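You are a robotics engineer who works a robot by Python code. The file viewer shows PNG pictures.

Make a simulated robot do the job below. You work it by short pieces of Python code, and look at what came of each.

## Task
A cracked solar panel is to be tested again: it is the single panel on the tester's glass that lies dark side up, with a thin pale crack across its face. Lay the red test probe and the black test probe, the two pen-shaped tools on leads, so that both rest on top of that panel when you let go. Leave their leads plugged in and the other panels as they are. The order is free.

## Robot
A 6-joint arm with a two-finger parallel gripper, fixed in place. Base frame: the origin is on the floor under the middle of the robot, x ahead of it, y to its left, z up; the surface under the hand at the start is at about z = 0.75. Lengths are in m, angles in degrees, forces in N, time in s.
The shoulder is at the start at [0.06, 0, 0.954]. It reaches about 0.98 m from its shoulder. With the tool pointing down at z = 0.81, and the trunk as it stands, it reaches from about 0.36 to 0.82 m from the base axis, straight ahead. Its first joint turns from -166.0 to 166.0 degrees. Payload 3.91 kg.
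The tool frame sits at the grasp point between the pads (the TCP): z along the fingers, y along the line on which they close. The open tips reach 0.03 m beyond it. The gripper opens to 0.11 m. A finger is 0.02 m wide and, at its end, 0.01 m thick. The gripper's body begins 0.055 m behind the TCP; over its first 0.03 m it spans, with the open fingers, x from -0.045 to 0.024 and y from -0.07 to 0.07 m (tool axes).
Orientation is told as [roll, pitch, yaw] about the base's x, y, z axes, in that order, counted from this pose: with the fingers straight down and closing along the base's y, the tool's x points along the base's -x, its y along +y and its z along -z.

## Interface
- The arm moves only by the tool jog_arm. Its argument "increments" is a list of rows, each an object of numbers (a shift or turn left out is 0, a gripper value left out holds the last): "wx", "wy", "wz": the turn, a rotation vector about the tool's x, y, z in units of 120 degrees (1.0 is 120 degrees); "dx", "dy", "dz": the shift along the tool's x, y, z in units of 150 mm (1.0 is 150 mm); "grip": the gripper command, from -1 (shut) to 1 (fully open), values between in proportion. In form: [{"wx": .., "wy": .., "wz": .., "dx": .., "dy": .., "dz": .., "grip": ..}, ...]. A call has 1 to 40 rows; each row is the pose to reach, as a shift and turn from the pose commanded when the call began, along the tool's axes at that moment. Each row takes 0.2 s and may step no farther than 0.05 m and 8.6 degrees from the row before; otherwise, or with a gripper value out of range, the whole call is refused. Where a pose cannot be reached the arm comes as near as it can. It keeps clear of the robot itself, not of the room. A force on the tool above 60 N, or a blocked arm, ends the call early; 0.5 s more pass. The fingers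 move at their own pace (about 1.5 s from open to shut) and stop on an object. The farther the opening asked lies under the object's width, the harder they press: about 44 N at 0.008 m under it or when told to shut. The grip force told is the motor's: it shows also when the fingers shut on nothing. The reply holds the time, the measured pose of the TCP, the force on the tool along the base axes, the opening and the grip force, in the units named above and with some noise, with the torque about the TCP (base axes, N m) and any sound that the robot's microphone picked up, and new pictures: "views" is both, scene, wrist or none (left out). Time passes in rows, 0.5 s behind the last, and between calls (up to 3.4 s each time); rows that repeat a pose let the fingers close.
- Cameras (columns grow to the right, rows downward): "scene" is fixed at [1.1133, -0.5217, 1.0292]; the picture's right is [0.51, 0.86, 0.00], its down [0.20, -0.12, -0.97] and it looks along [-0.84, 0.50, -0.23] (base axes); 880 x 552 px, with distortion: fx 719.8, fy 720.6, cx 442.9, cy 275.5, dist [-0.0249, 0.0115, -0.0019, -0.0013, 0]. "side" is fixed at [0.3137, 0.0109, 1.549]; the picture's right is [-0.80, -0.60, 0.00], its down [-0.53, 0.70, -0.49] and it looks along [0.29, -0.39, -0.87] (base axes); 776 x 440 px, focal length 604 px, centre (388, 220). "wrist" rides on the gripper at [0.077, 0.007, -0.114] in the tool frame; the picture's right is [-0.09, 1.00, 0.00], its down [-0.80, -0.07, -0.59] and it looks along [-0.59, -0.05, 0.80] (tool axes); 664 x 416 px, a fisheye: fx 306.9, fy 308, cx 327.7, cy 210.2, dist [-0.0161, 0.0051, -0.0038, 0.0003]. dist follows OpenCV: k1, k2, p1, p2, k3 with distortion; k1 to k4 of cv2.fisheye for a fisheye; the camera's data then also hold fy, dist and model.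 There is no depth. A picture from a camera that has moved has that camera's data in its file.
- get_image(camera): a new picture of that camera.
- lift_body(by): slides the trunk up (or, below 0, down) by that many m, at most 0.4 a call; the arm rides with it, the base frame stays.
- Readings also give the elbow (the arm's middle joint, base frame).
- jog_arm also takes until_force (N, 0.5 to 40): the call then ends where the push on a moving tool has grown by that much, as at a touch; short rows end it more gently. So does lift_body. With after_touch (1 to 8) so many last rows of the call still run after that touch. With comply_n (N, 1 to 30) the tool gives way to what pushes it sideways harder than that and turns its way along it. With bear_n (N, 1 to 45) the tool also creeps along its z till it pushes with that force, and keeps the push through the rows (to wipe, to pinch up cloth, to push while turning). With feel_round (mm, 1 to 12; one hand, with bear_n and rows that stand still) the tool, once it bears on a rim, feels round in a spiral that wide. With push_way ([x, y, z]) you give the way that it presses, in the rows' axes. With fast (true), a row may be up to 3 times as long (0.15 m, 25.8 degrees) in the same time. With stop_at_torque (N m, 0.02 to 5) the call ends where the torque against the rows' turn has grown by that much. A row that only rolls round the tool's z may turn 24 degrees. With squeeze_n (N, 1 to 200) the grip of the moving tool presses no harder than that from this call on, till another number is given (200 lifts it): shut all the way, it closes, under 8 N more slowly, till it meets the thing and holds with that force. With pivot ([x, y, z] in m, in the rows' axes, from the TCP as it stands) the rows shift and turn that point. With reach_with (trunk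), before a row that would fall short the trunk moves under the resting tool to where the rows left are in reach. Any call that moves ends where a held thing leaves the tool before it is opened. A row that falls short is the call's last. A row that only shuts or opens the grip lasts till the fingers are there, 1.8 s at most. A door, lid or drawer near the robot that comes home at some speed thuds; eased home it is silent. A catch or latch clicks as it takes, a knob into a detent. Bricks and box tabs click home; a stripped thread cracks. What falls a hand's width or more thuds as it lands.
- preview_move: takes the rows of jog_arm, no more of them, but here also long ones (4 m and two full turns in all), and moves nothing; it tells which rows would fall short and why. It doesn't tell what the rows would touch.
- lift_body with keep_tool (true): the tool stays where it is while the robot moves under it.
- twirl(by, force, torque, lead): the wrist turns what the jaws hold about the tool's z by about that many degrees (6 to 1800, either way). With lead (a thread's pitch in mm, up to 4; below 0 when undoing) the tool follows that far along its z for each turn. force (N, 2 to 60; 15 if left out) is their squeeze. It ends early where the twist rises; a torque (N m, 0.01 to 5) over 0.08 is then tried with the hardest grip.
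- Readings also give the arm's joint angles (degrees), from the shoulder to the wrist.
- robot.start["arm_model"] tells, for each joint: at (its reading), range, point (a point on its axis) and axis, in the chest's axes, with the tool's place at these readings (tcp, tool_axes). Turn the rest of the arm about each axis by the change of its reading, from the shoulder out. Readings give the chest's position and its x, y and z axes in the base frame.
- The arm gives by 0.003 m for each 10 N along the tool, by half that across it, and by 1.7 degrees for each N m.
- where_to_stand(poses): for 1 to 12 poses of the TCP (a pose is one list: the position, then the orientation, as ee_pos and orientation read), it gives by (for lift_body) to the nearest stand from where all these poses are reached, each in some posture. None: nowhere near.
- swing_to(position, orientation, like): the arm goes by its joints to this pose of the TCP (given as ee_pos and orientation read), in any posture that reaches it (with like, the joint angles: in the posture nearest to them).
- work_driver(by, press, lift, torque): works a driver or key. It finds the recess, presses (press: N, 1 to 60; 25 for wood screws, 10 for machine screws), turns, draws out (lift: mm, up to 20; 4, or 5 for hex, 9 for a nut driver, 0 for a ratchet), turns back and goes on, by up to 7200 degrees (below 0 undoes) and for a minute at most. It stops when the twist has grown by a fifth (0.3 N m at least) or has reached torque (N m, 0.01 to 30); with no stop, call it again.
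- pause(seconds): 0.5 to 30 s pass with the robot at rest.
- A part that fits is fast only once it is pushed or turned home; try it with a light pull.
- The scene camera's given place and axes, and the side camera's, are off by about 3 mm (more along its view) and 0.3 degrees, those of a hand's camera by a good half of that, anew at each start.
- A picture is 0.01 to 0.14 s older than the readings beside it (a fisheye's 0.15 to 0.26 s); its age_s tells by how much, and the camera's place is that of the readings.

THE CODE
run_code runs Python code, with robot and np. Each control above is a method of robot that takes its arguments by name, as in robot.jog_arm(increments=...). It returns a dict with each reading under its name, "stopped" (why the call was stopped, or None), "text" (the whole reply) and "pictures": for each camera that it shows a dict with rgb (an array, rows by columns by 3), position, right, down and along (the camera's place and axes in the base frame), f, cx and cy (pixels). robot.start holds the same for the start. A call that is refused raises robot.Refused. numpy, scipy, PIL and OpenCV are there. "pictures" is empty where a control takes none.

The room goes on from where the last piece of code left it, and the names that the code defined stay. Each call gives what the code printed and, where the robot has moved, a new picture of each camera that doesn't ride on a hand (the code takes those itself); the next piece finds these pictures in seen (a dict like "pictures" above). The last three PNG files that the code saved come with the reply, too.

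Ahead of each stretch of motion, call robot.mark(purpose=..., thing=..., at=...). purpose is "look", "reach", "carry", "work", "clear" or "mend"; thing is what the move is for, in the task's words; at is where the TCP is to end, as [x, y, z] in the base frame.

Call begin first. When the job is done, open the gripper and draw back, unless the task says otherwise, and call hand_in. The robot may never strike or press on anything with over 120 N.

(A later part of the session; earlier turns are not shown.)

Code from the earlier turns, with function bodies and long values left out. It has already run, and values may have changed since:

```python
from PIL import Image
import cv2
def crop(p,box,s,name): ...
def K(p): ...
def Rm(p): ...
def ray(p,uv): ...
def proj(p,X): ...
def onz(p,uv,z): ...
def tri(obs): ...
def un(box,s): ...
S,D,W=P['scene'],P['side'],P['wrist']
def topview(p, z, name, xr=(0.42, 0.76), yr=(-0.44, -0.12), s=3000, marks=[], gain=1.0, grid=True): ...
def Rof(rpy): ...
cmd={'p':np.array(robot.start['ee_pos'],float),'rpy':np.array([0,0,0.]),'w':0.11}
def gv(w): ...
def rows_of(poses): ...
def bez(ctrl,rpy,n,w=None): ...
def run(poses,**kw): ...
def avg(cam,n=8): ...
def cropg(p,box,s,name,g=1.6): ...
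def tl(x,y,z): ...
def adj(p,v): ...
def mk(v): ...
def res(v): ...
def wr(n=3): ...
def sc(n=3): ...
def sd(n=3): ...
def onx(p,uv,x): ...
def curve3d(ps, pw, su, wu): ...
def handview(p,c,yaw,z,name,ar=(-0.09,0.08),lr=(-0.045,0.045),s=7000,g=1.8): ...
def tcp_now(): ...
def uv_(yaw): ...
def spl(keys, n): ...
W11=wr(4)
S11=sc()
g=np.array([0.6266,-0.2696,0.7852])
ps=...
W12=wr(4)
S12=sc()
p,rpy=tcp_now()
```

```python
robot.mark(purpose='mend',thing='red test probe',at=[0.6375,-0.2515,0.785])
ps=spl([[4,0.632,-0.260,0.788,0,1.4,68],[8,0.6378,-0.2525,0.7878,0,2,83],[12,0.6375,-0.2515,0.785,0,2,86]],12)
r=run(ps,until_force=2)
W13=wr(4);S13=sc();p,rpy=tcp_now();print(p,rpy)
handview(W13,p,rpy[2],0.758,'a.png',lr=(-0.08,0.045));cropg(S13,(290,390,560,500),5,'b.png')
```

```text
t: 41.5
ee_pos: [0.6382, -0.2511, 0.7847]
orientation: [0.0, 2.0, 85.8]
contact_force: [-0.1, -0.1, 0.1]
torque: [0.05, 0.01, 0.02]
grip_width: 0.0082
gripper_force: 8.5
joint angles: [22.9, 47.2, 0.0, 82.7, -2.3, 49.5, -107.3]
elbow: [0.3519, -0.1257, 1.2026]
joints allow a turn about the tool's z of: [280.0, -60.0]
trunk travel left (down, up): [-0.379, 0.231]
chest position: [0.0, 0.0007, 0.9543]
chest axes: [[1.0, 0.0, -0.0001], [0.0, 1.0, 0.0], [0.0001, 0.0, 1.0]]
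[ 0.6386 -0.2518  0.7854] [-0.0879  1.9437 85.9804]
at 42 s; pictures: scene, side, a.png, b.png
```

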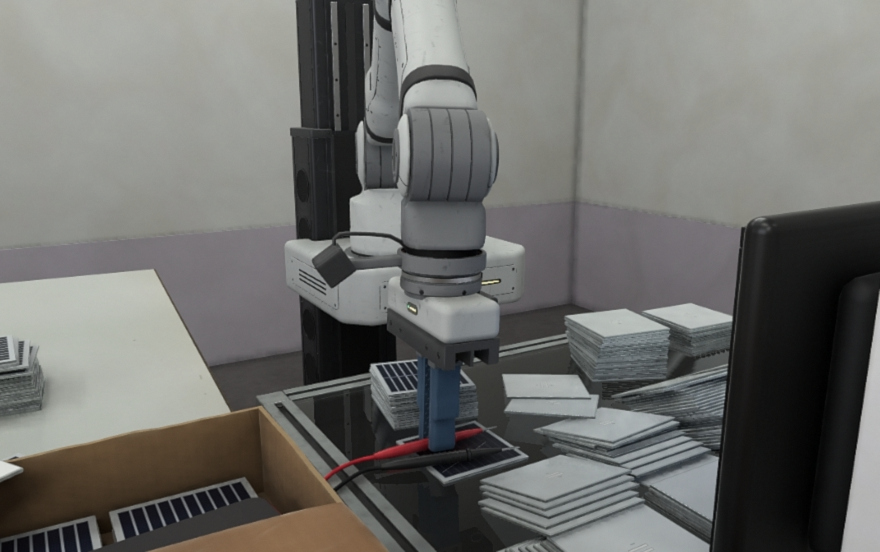

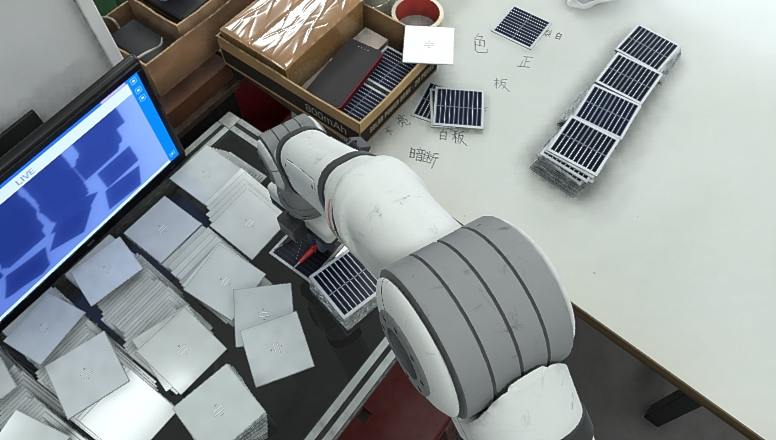

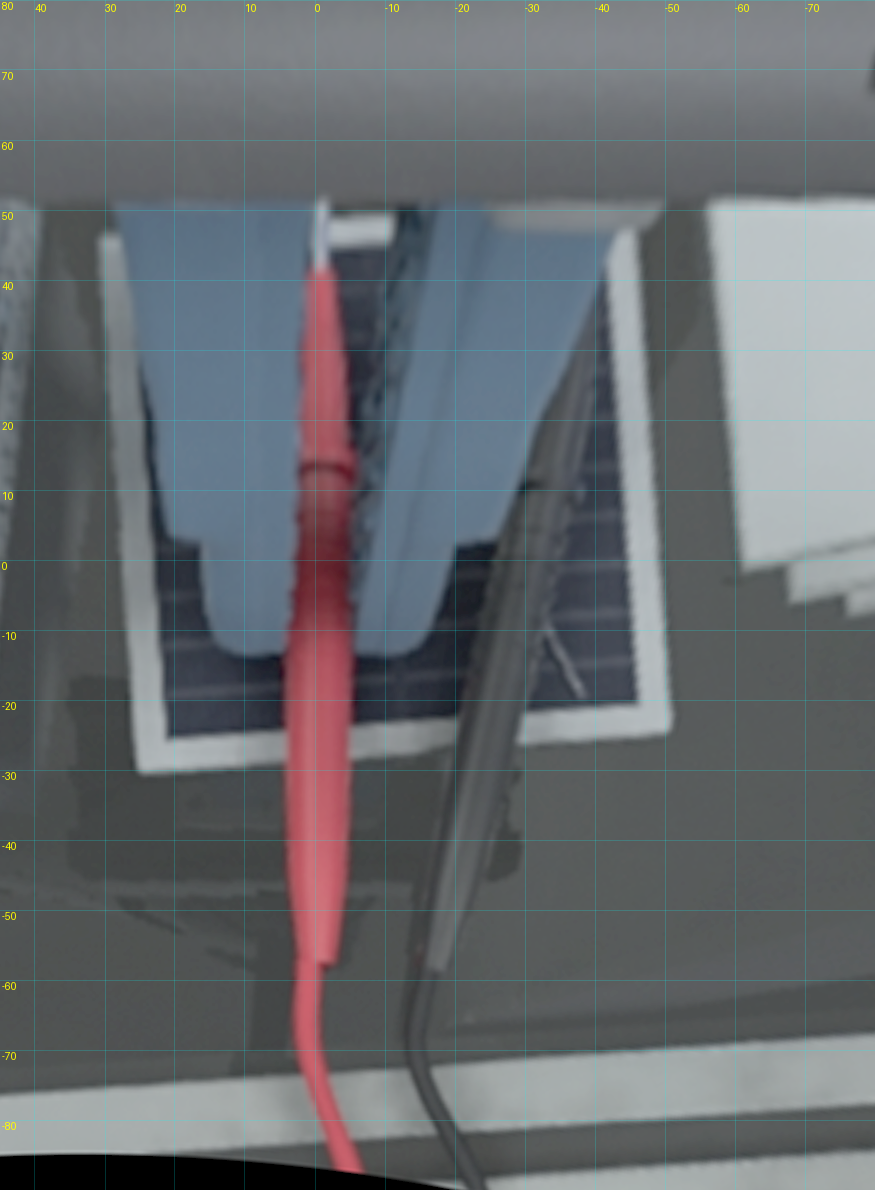

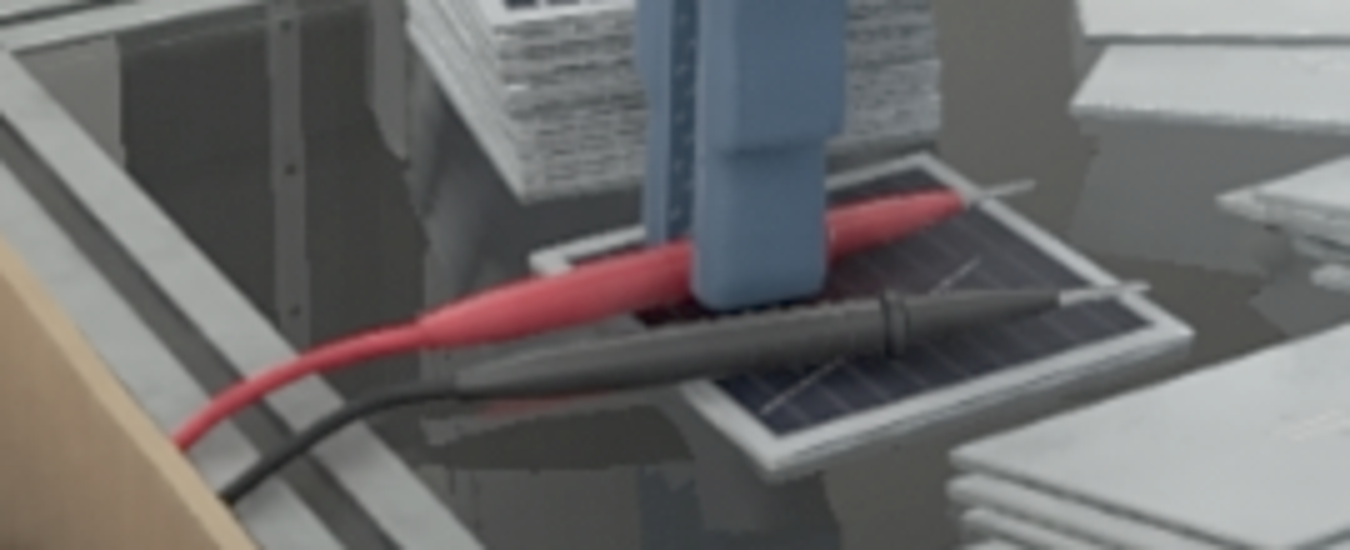

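```python
robot.mark(purpose='clear',thing='red test probe',at=[0.6375,-0.2515,0.785])
r=run([(cmd['p'],cmd['rpy'],0.0125),(cmd['p'],cmd['rpy'],0.016)])
W14=wr(4);S14=sc();p,rpy=tcp_now();print(p,rpy)
handview(W14,p,rpy[2],0.758,'a.png',lr=(-0.08,0.045));cropg(S14,(290,390,560,500),5,'b.png')
```

```text
t: 42.3
ee_pos: [0.6375, -0.2507, 0.7844]
orientation: [0.0, 2.0, 85.8]
contact_force: [0.0, -0.4, 0.7]
mean force: [0.34, 0.41, 0.12]
torque: [0.02, 0.02, 0.03]
grip_width: 0.0165
gripper_force: 0.1
joint angles: [22.9, 47.3, 0.0, 82.6, -2.3, 49.5, -107.3]
elbow: [0.3537, -0.1243, 1.1984]
joints allow a turn about the tool's z of: [280.0, -60.0]
trunk travel left (down, up): [-0.379, 0.231]
chest position: [0.0001, 0.0007, 0.9543]
chest axes: [[1.0, 0.0, -0.0003], [0.0, 1.0, 0.0], [0.0003, 0.0, 1.0]]
[ 0.6394 -0.2511  0.785 ] [ 0.0008  1.8855 85.9596]
at 42 s; pictures: scene, side, a.png, b.png
```

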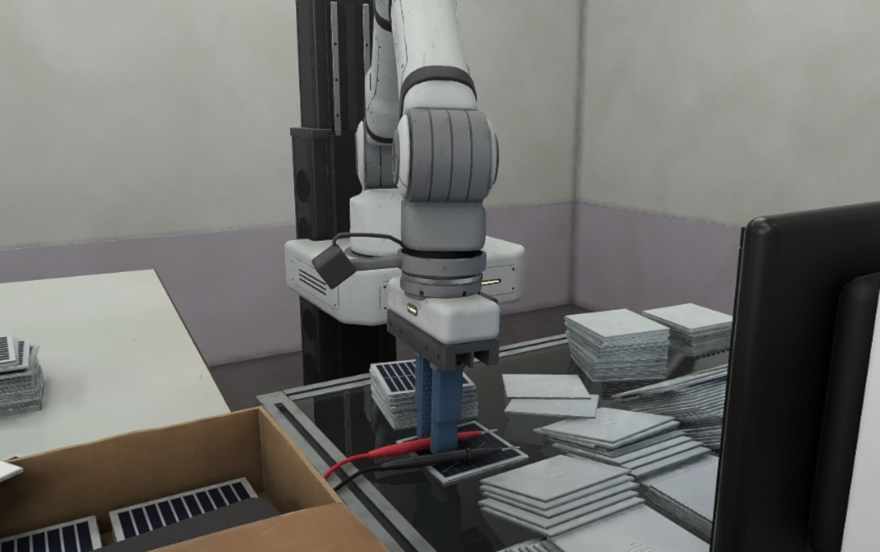

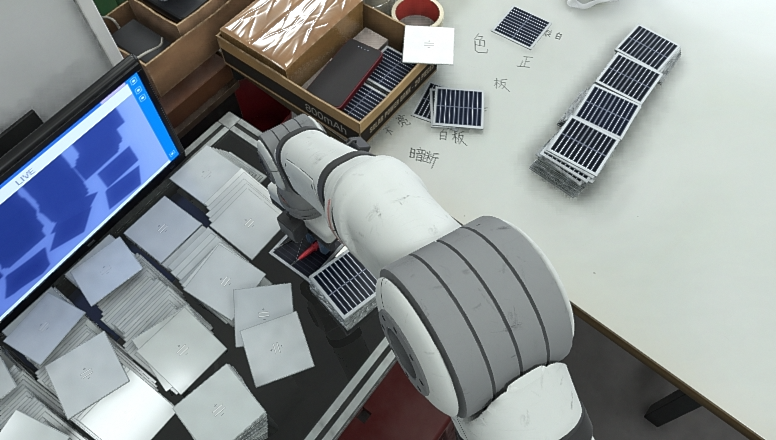

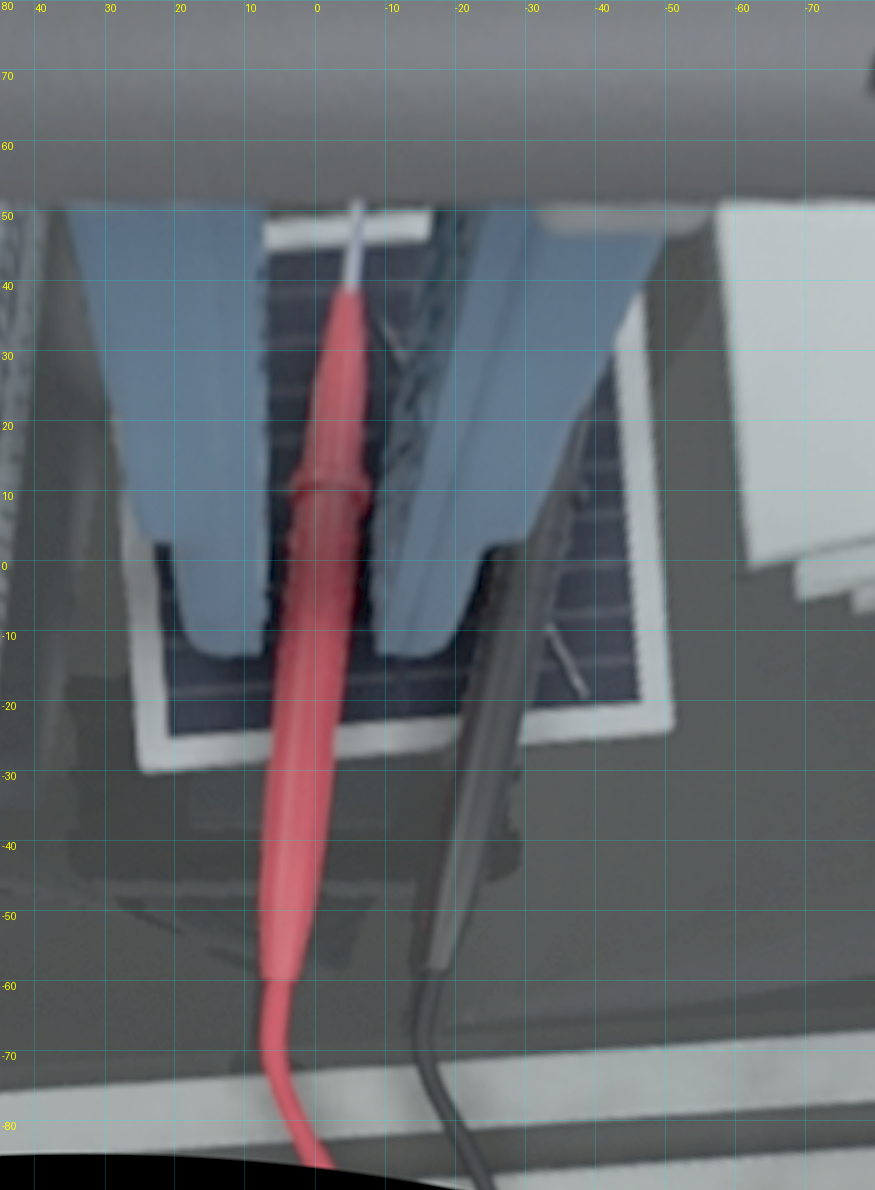

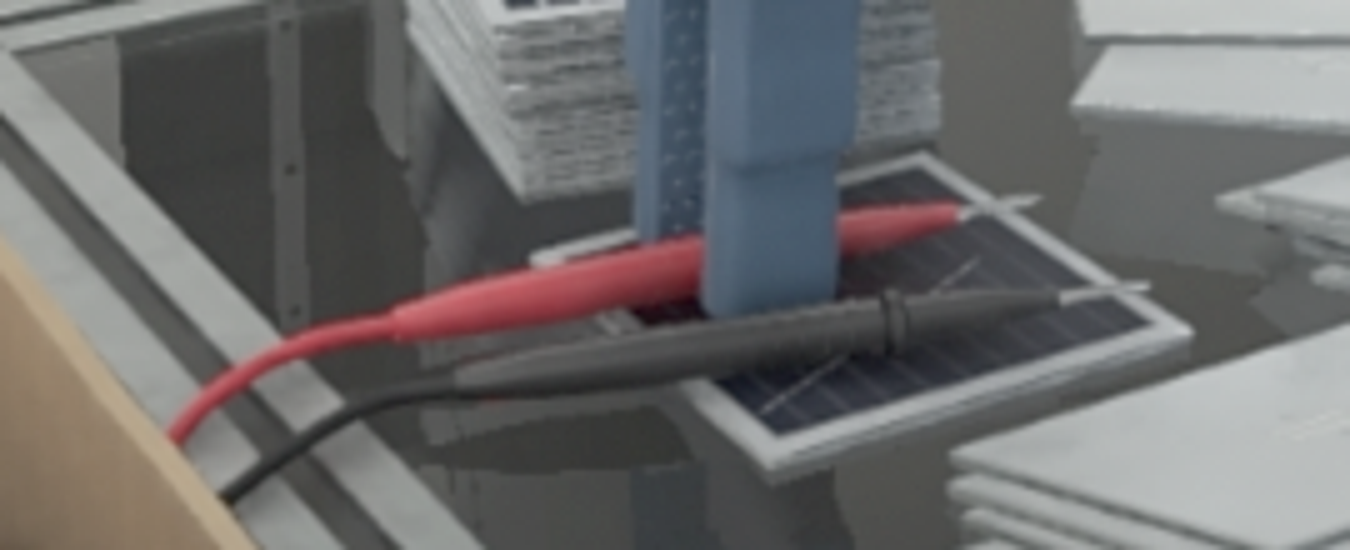

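```python
robot.mark(purpose='clear',thing='red test probe and black test probe',at=[0.595,-0.285,0.885])
p0=cmd['p'].copy()
ps=spl([[3,p0[0],p0[1],0.806,0,2,85],[6,0.631,-0.257,0.845,0,1.4,74],[9,0.610,-0.274,0.874,0,0.5,52],[13,0.595,-0.285,0.885,0,0,36]],13)
ps=[(a,b,0.11 if i>=4 else None) for i,(a,b,_) in enumerate(ps)]
r=run(ps)
```

```text
t: 45.3
ee_pos: [0.5944, -0.2838, 0.8845]
orientation: [-0.3, -0.1, 36.1]
contact_force: [-0.2, -0.8, 0.0]
torque: [-0.01, 0.0, 0.0]
grip_width: 0.11
gripper_force: 0.0
joint angles: [27.9, 36.8, 0.0, 84.9, 0.0, 58.0, -64.0]
elbow: [0.3004, -0.1266, 1.2521]
joints allow a turn about the tool's z of: [230.0, -100.0]
trunk travel left (down, up): [-0.379, 0.231]
chest position: [0.0002, 0.0006, 0.9543]
chest axes: [[1.0, 0.0, -0.0003], [0.0, 1.0, 0.0001], [0.0003, -0.0001, 1.0]]
at 45 s; pictures: scene, side
```

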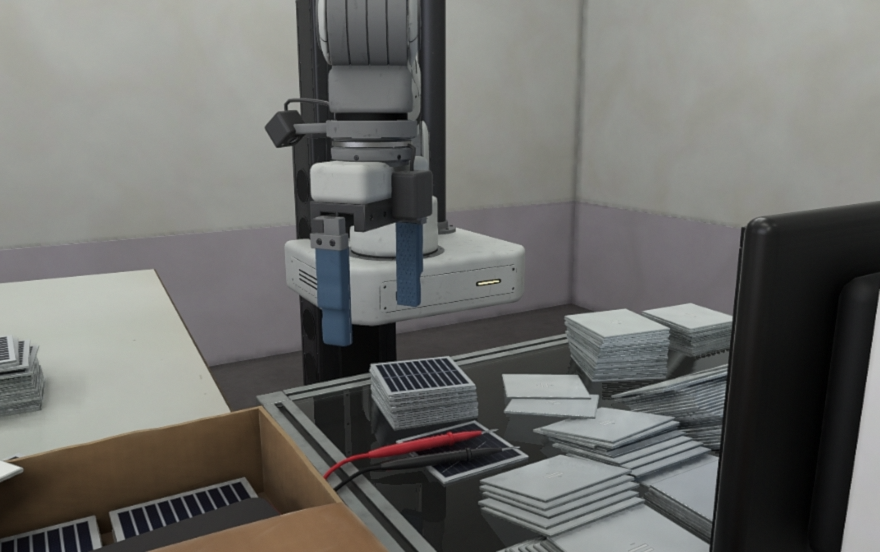

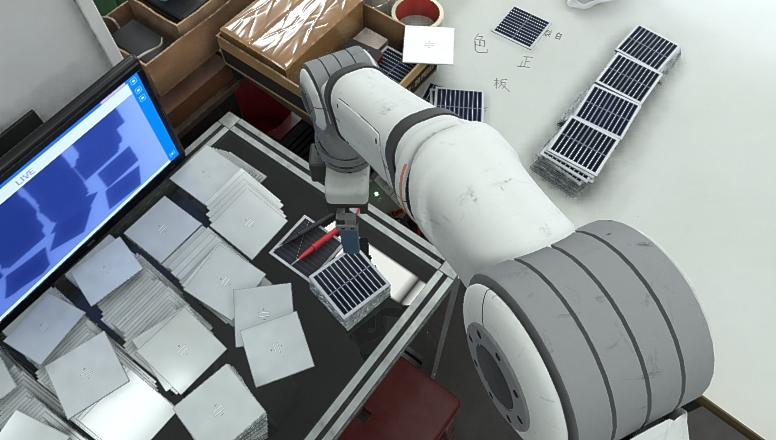

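```python
W15=wr(8);S15=sc(8);D15=sd(4)
topview(W15,0.756,'a.png',xr=(0.50,0.72),yr=(-0.42,-0.16),s=4500,gain=1.8)
cropg(S15,(310,400,550,505),6,'b.png',1.8)
df=np.abs(S15['rgb'].astype(int)-S['rgb'].astype(int)).max(2)
Image.fromarray(np.clip(df*4,0,255).astype(np.uint8)).save('c.png')
```

```text
at 45 s; pictures: a.png, b.png, c.png
```

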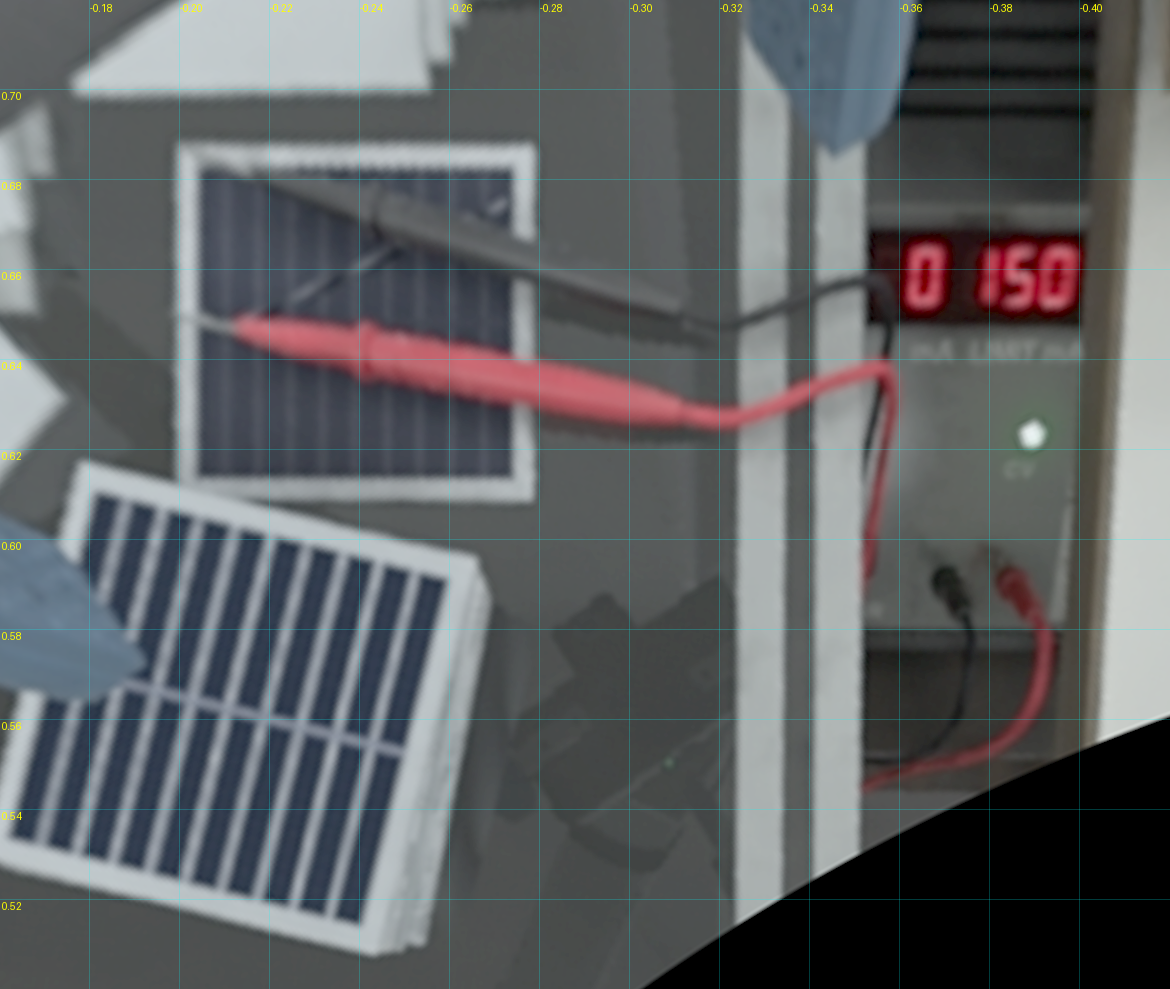

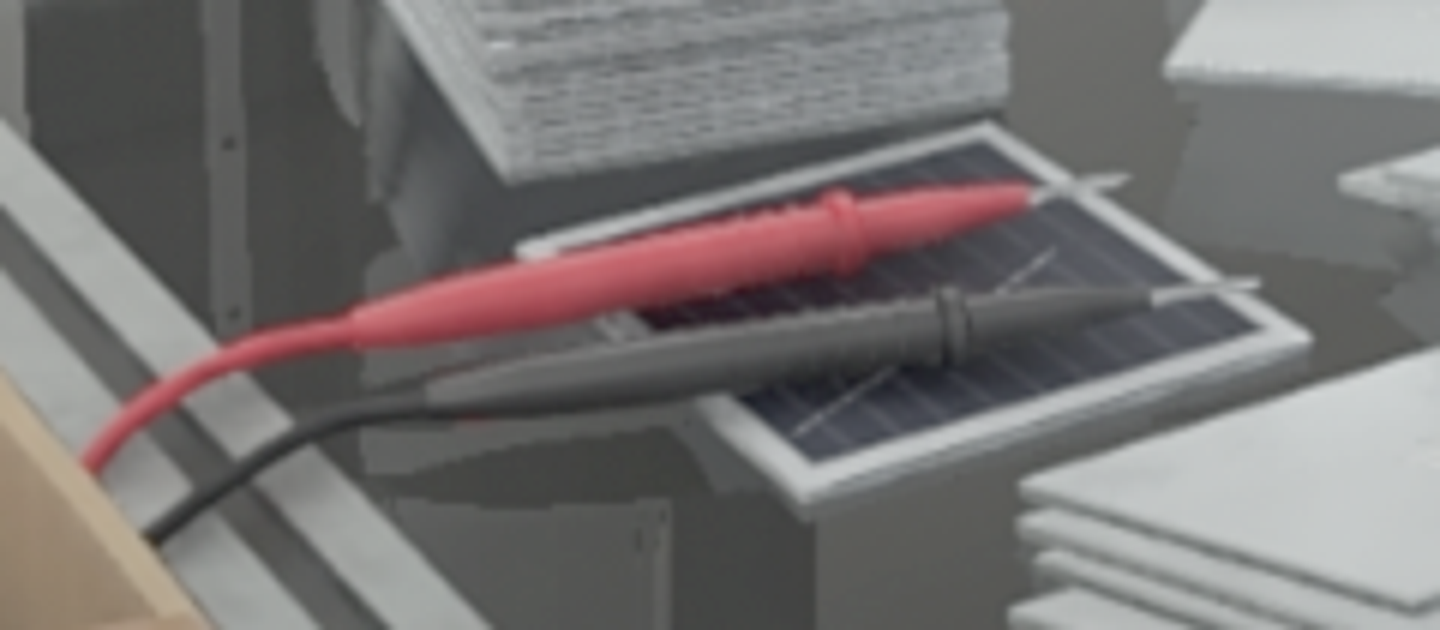

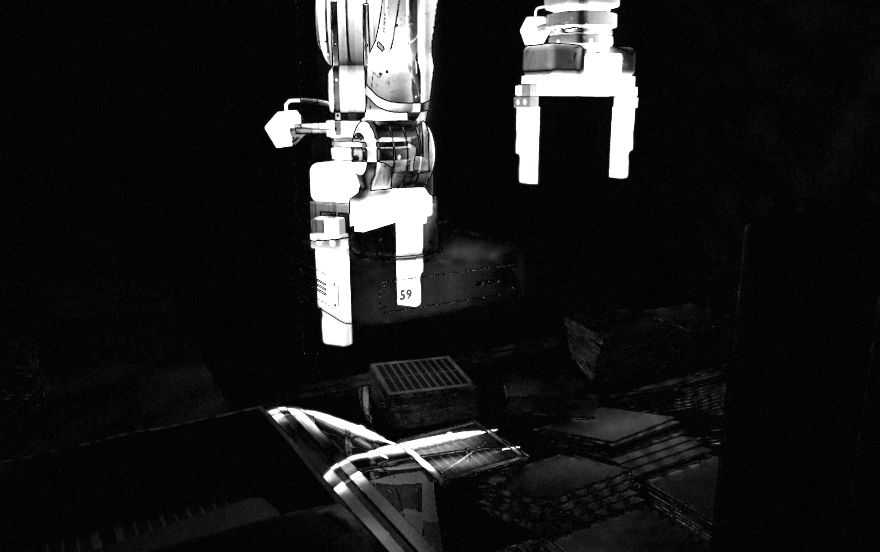

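```python
M=un((310,400),6)
def tv(c,r_): return proj(W15,[0.72-r_/4500,-0.16-c/4500,0.756])[0]
for k,a,b in [('red tail',(355,330),(682,412)),('red nose',(1032,195),(237,326)),('blk tail',(428,403),(683,314)),('blk nose',(1152,297),(252,173)),('pan nr',(515,247),(535,501)),('pan fr',(806,503),(536,144))]:
    print(k,tri([(S15,M(*a)),(W15,tv(*b))]))
robot.pause(seconds=3)
S16=sc(8)
a=cv2.cvtColor(S15['rgb'],cv2.COLOR_RGB2GRAY);b=cv2.cvtColor(S16['rgb'],cv2.COLOR_RGB2GRAY)
pts_=np.array([M(1032,195),M(845,232),M(1152,297),M(955,325)],np.float32).reshape(-1,1,2)
print('shift px',(cv2.calcOpticalFlowPyrLK(a,b,pts_,None,winSize=(9,9),maxLevel=0)[0]-pts_).reshape(-1,2))
cropg(S16,(310,400,550,505),6,'b.png',1.8)
```

```text
red tail (array([ 0.6288, -0.3103,  0.7563]), [np.float64(1.3), np.float64(1.3)])
red nose (array([ 0.6462, -0.2134,  0.7597]), [np.float64(0.9), np.float64(0.9)])
blk tail (array([ 0.651 , -0.3103,  0.7558]), [np.float64(1.6), np.float64(1.6)])
blk nose (array([ 0.68  , -0.2164,  0.7595]), [np.float64(1.1), np.float64(1.1)])
pan nr (array([ 0.6104, -0.2771,  0.7522]), [np.float64(1.1), np.float64(1.1)])
pan fr (array([ 0.6915, -0.2771,  0.7518]), [np.float64(1.3), np.float64(1.3)])
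shift px [[ 0.0027  0.0032]
 [-0.0225 -0.003 ]
 [ 0.0078 -0.0085]
 [ 0.0098  0.0143]]
at 48 s; pictures: scene, side, b.png
```

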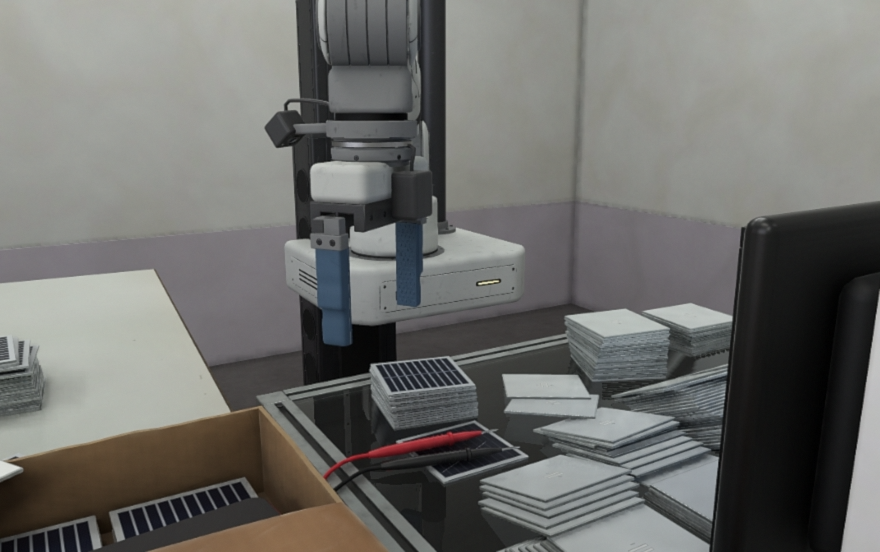

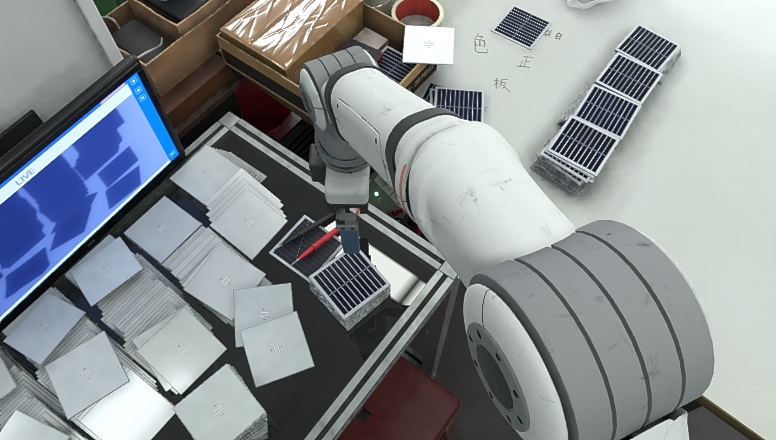

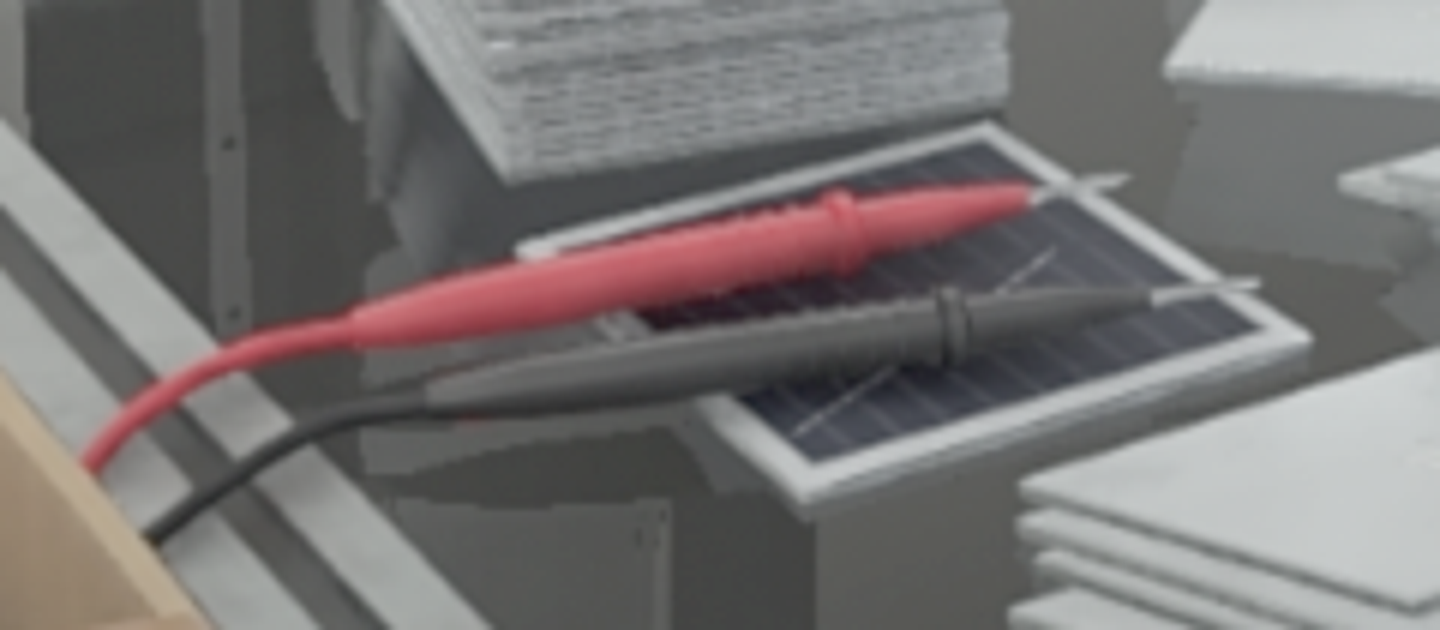

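Request:
hand_in()

```text
Handed in.
```

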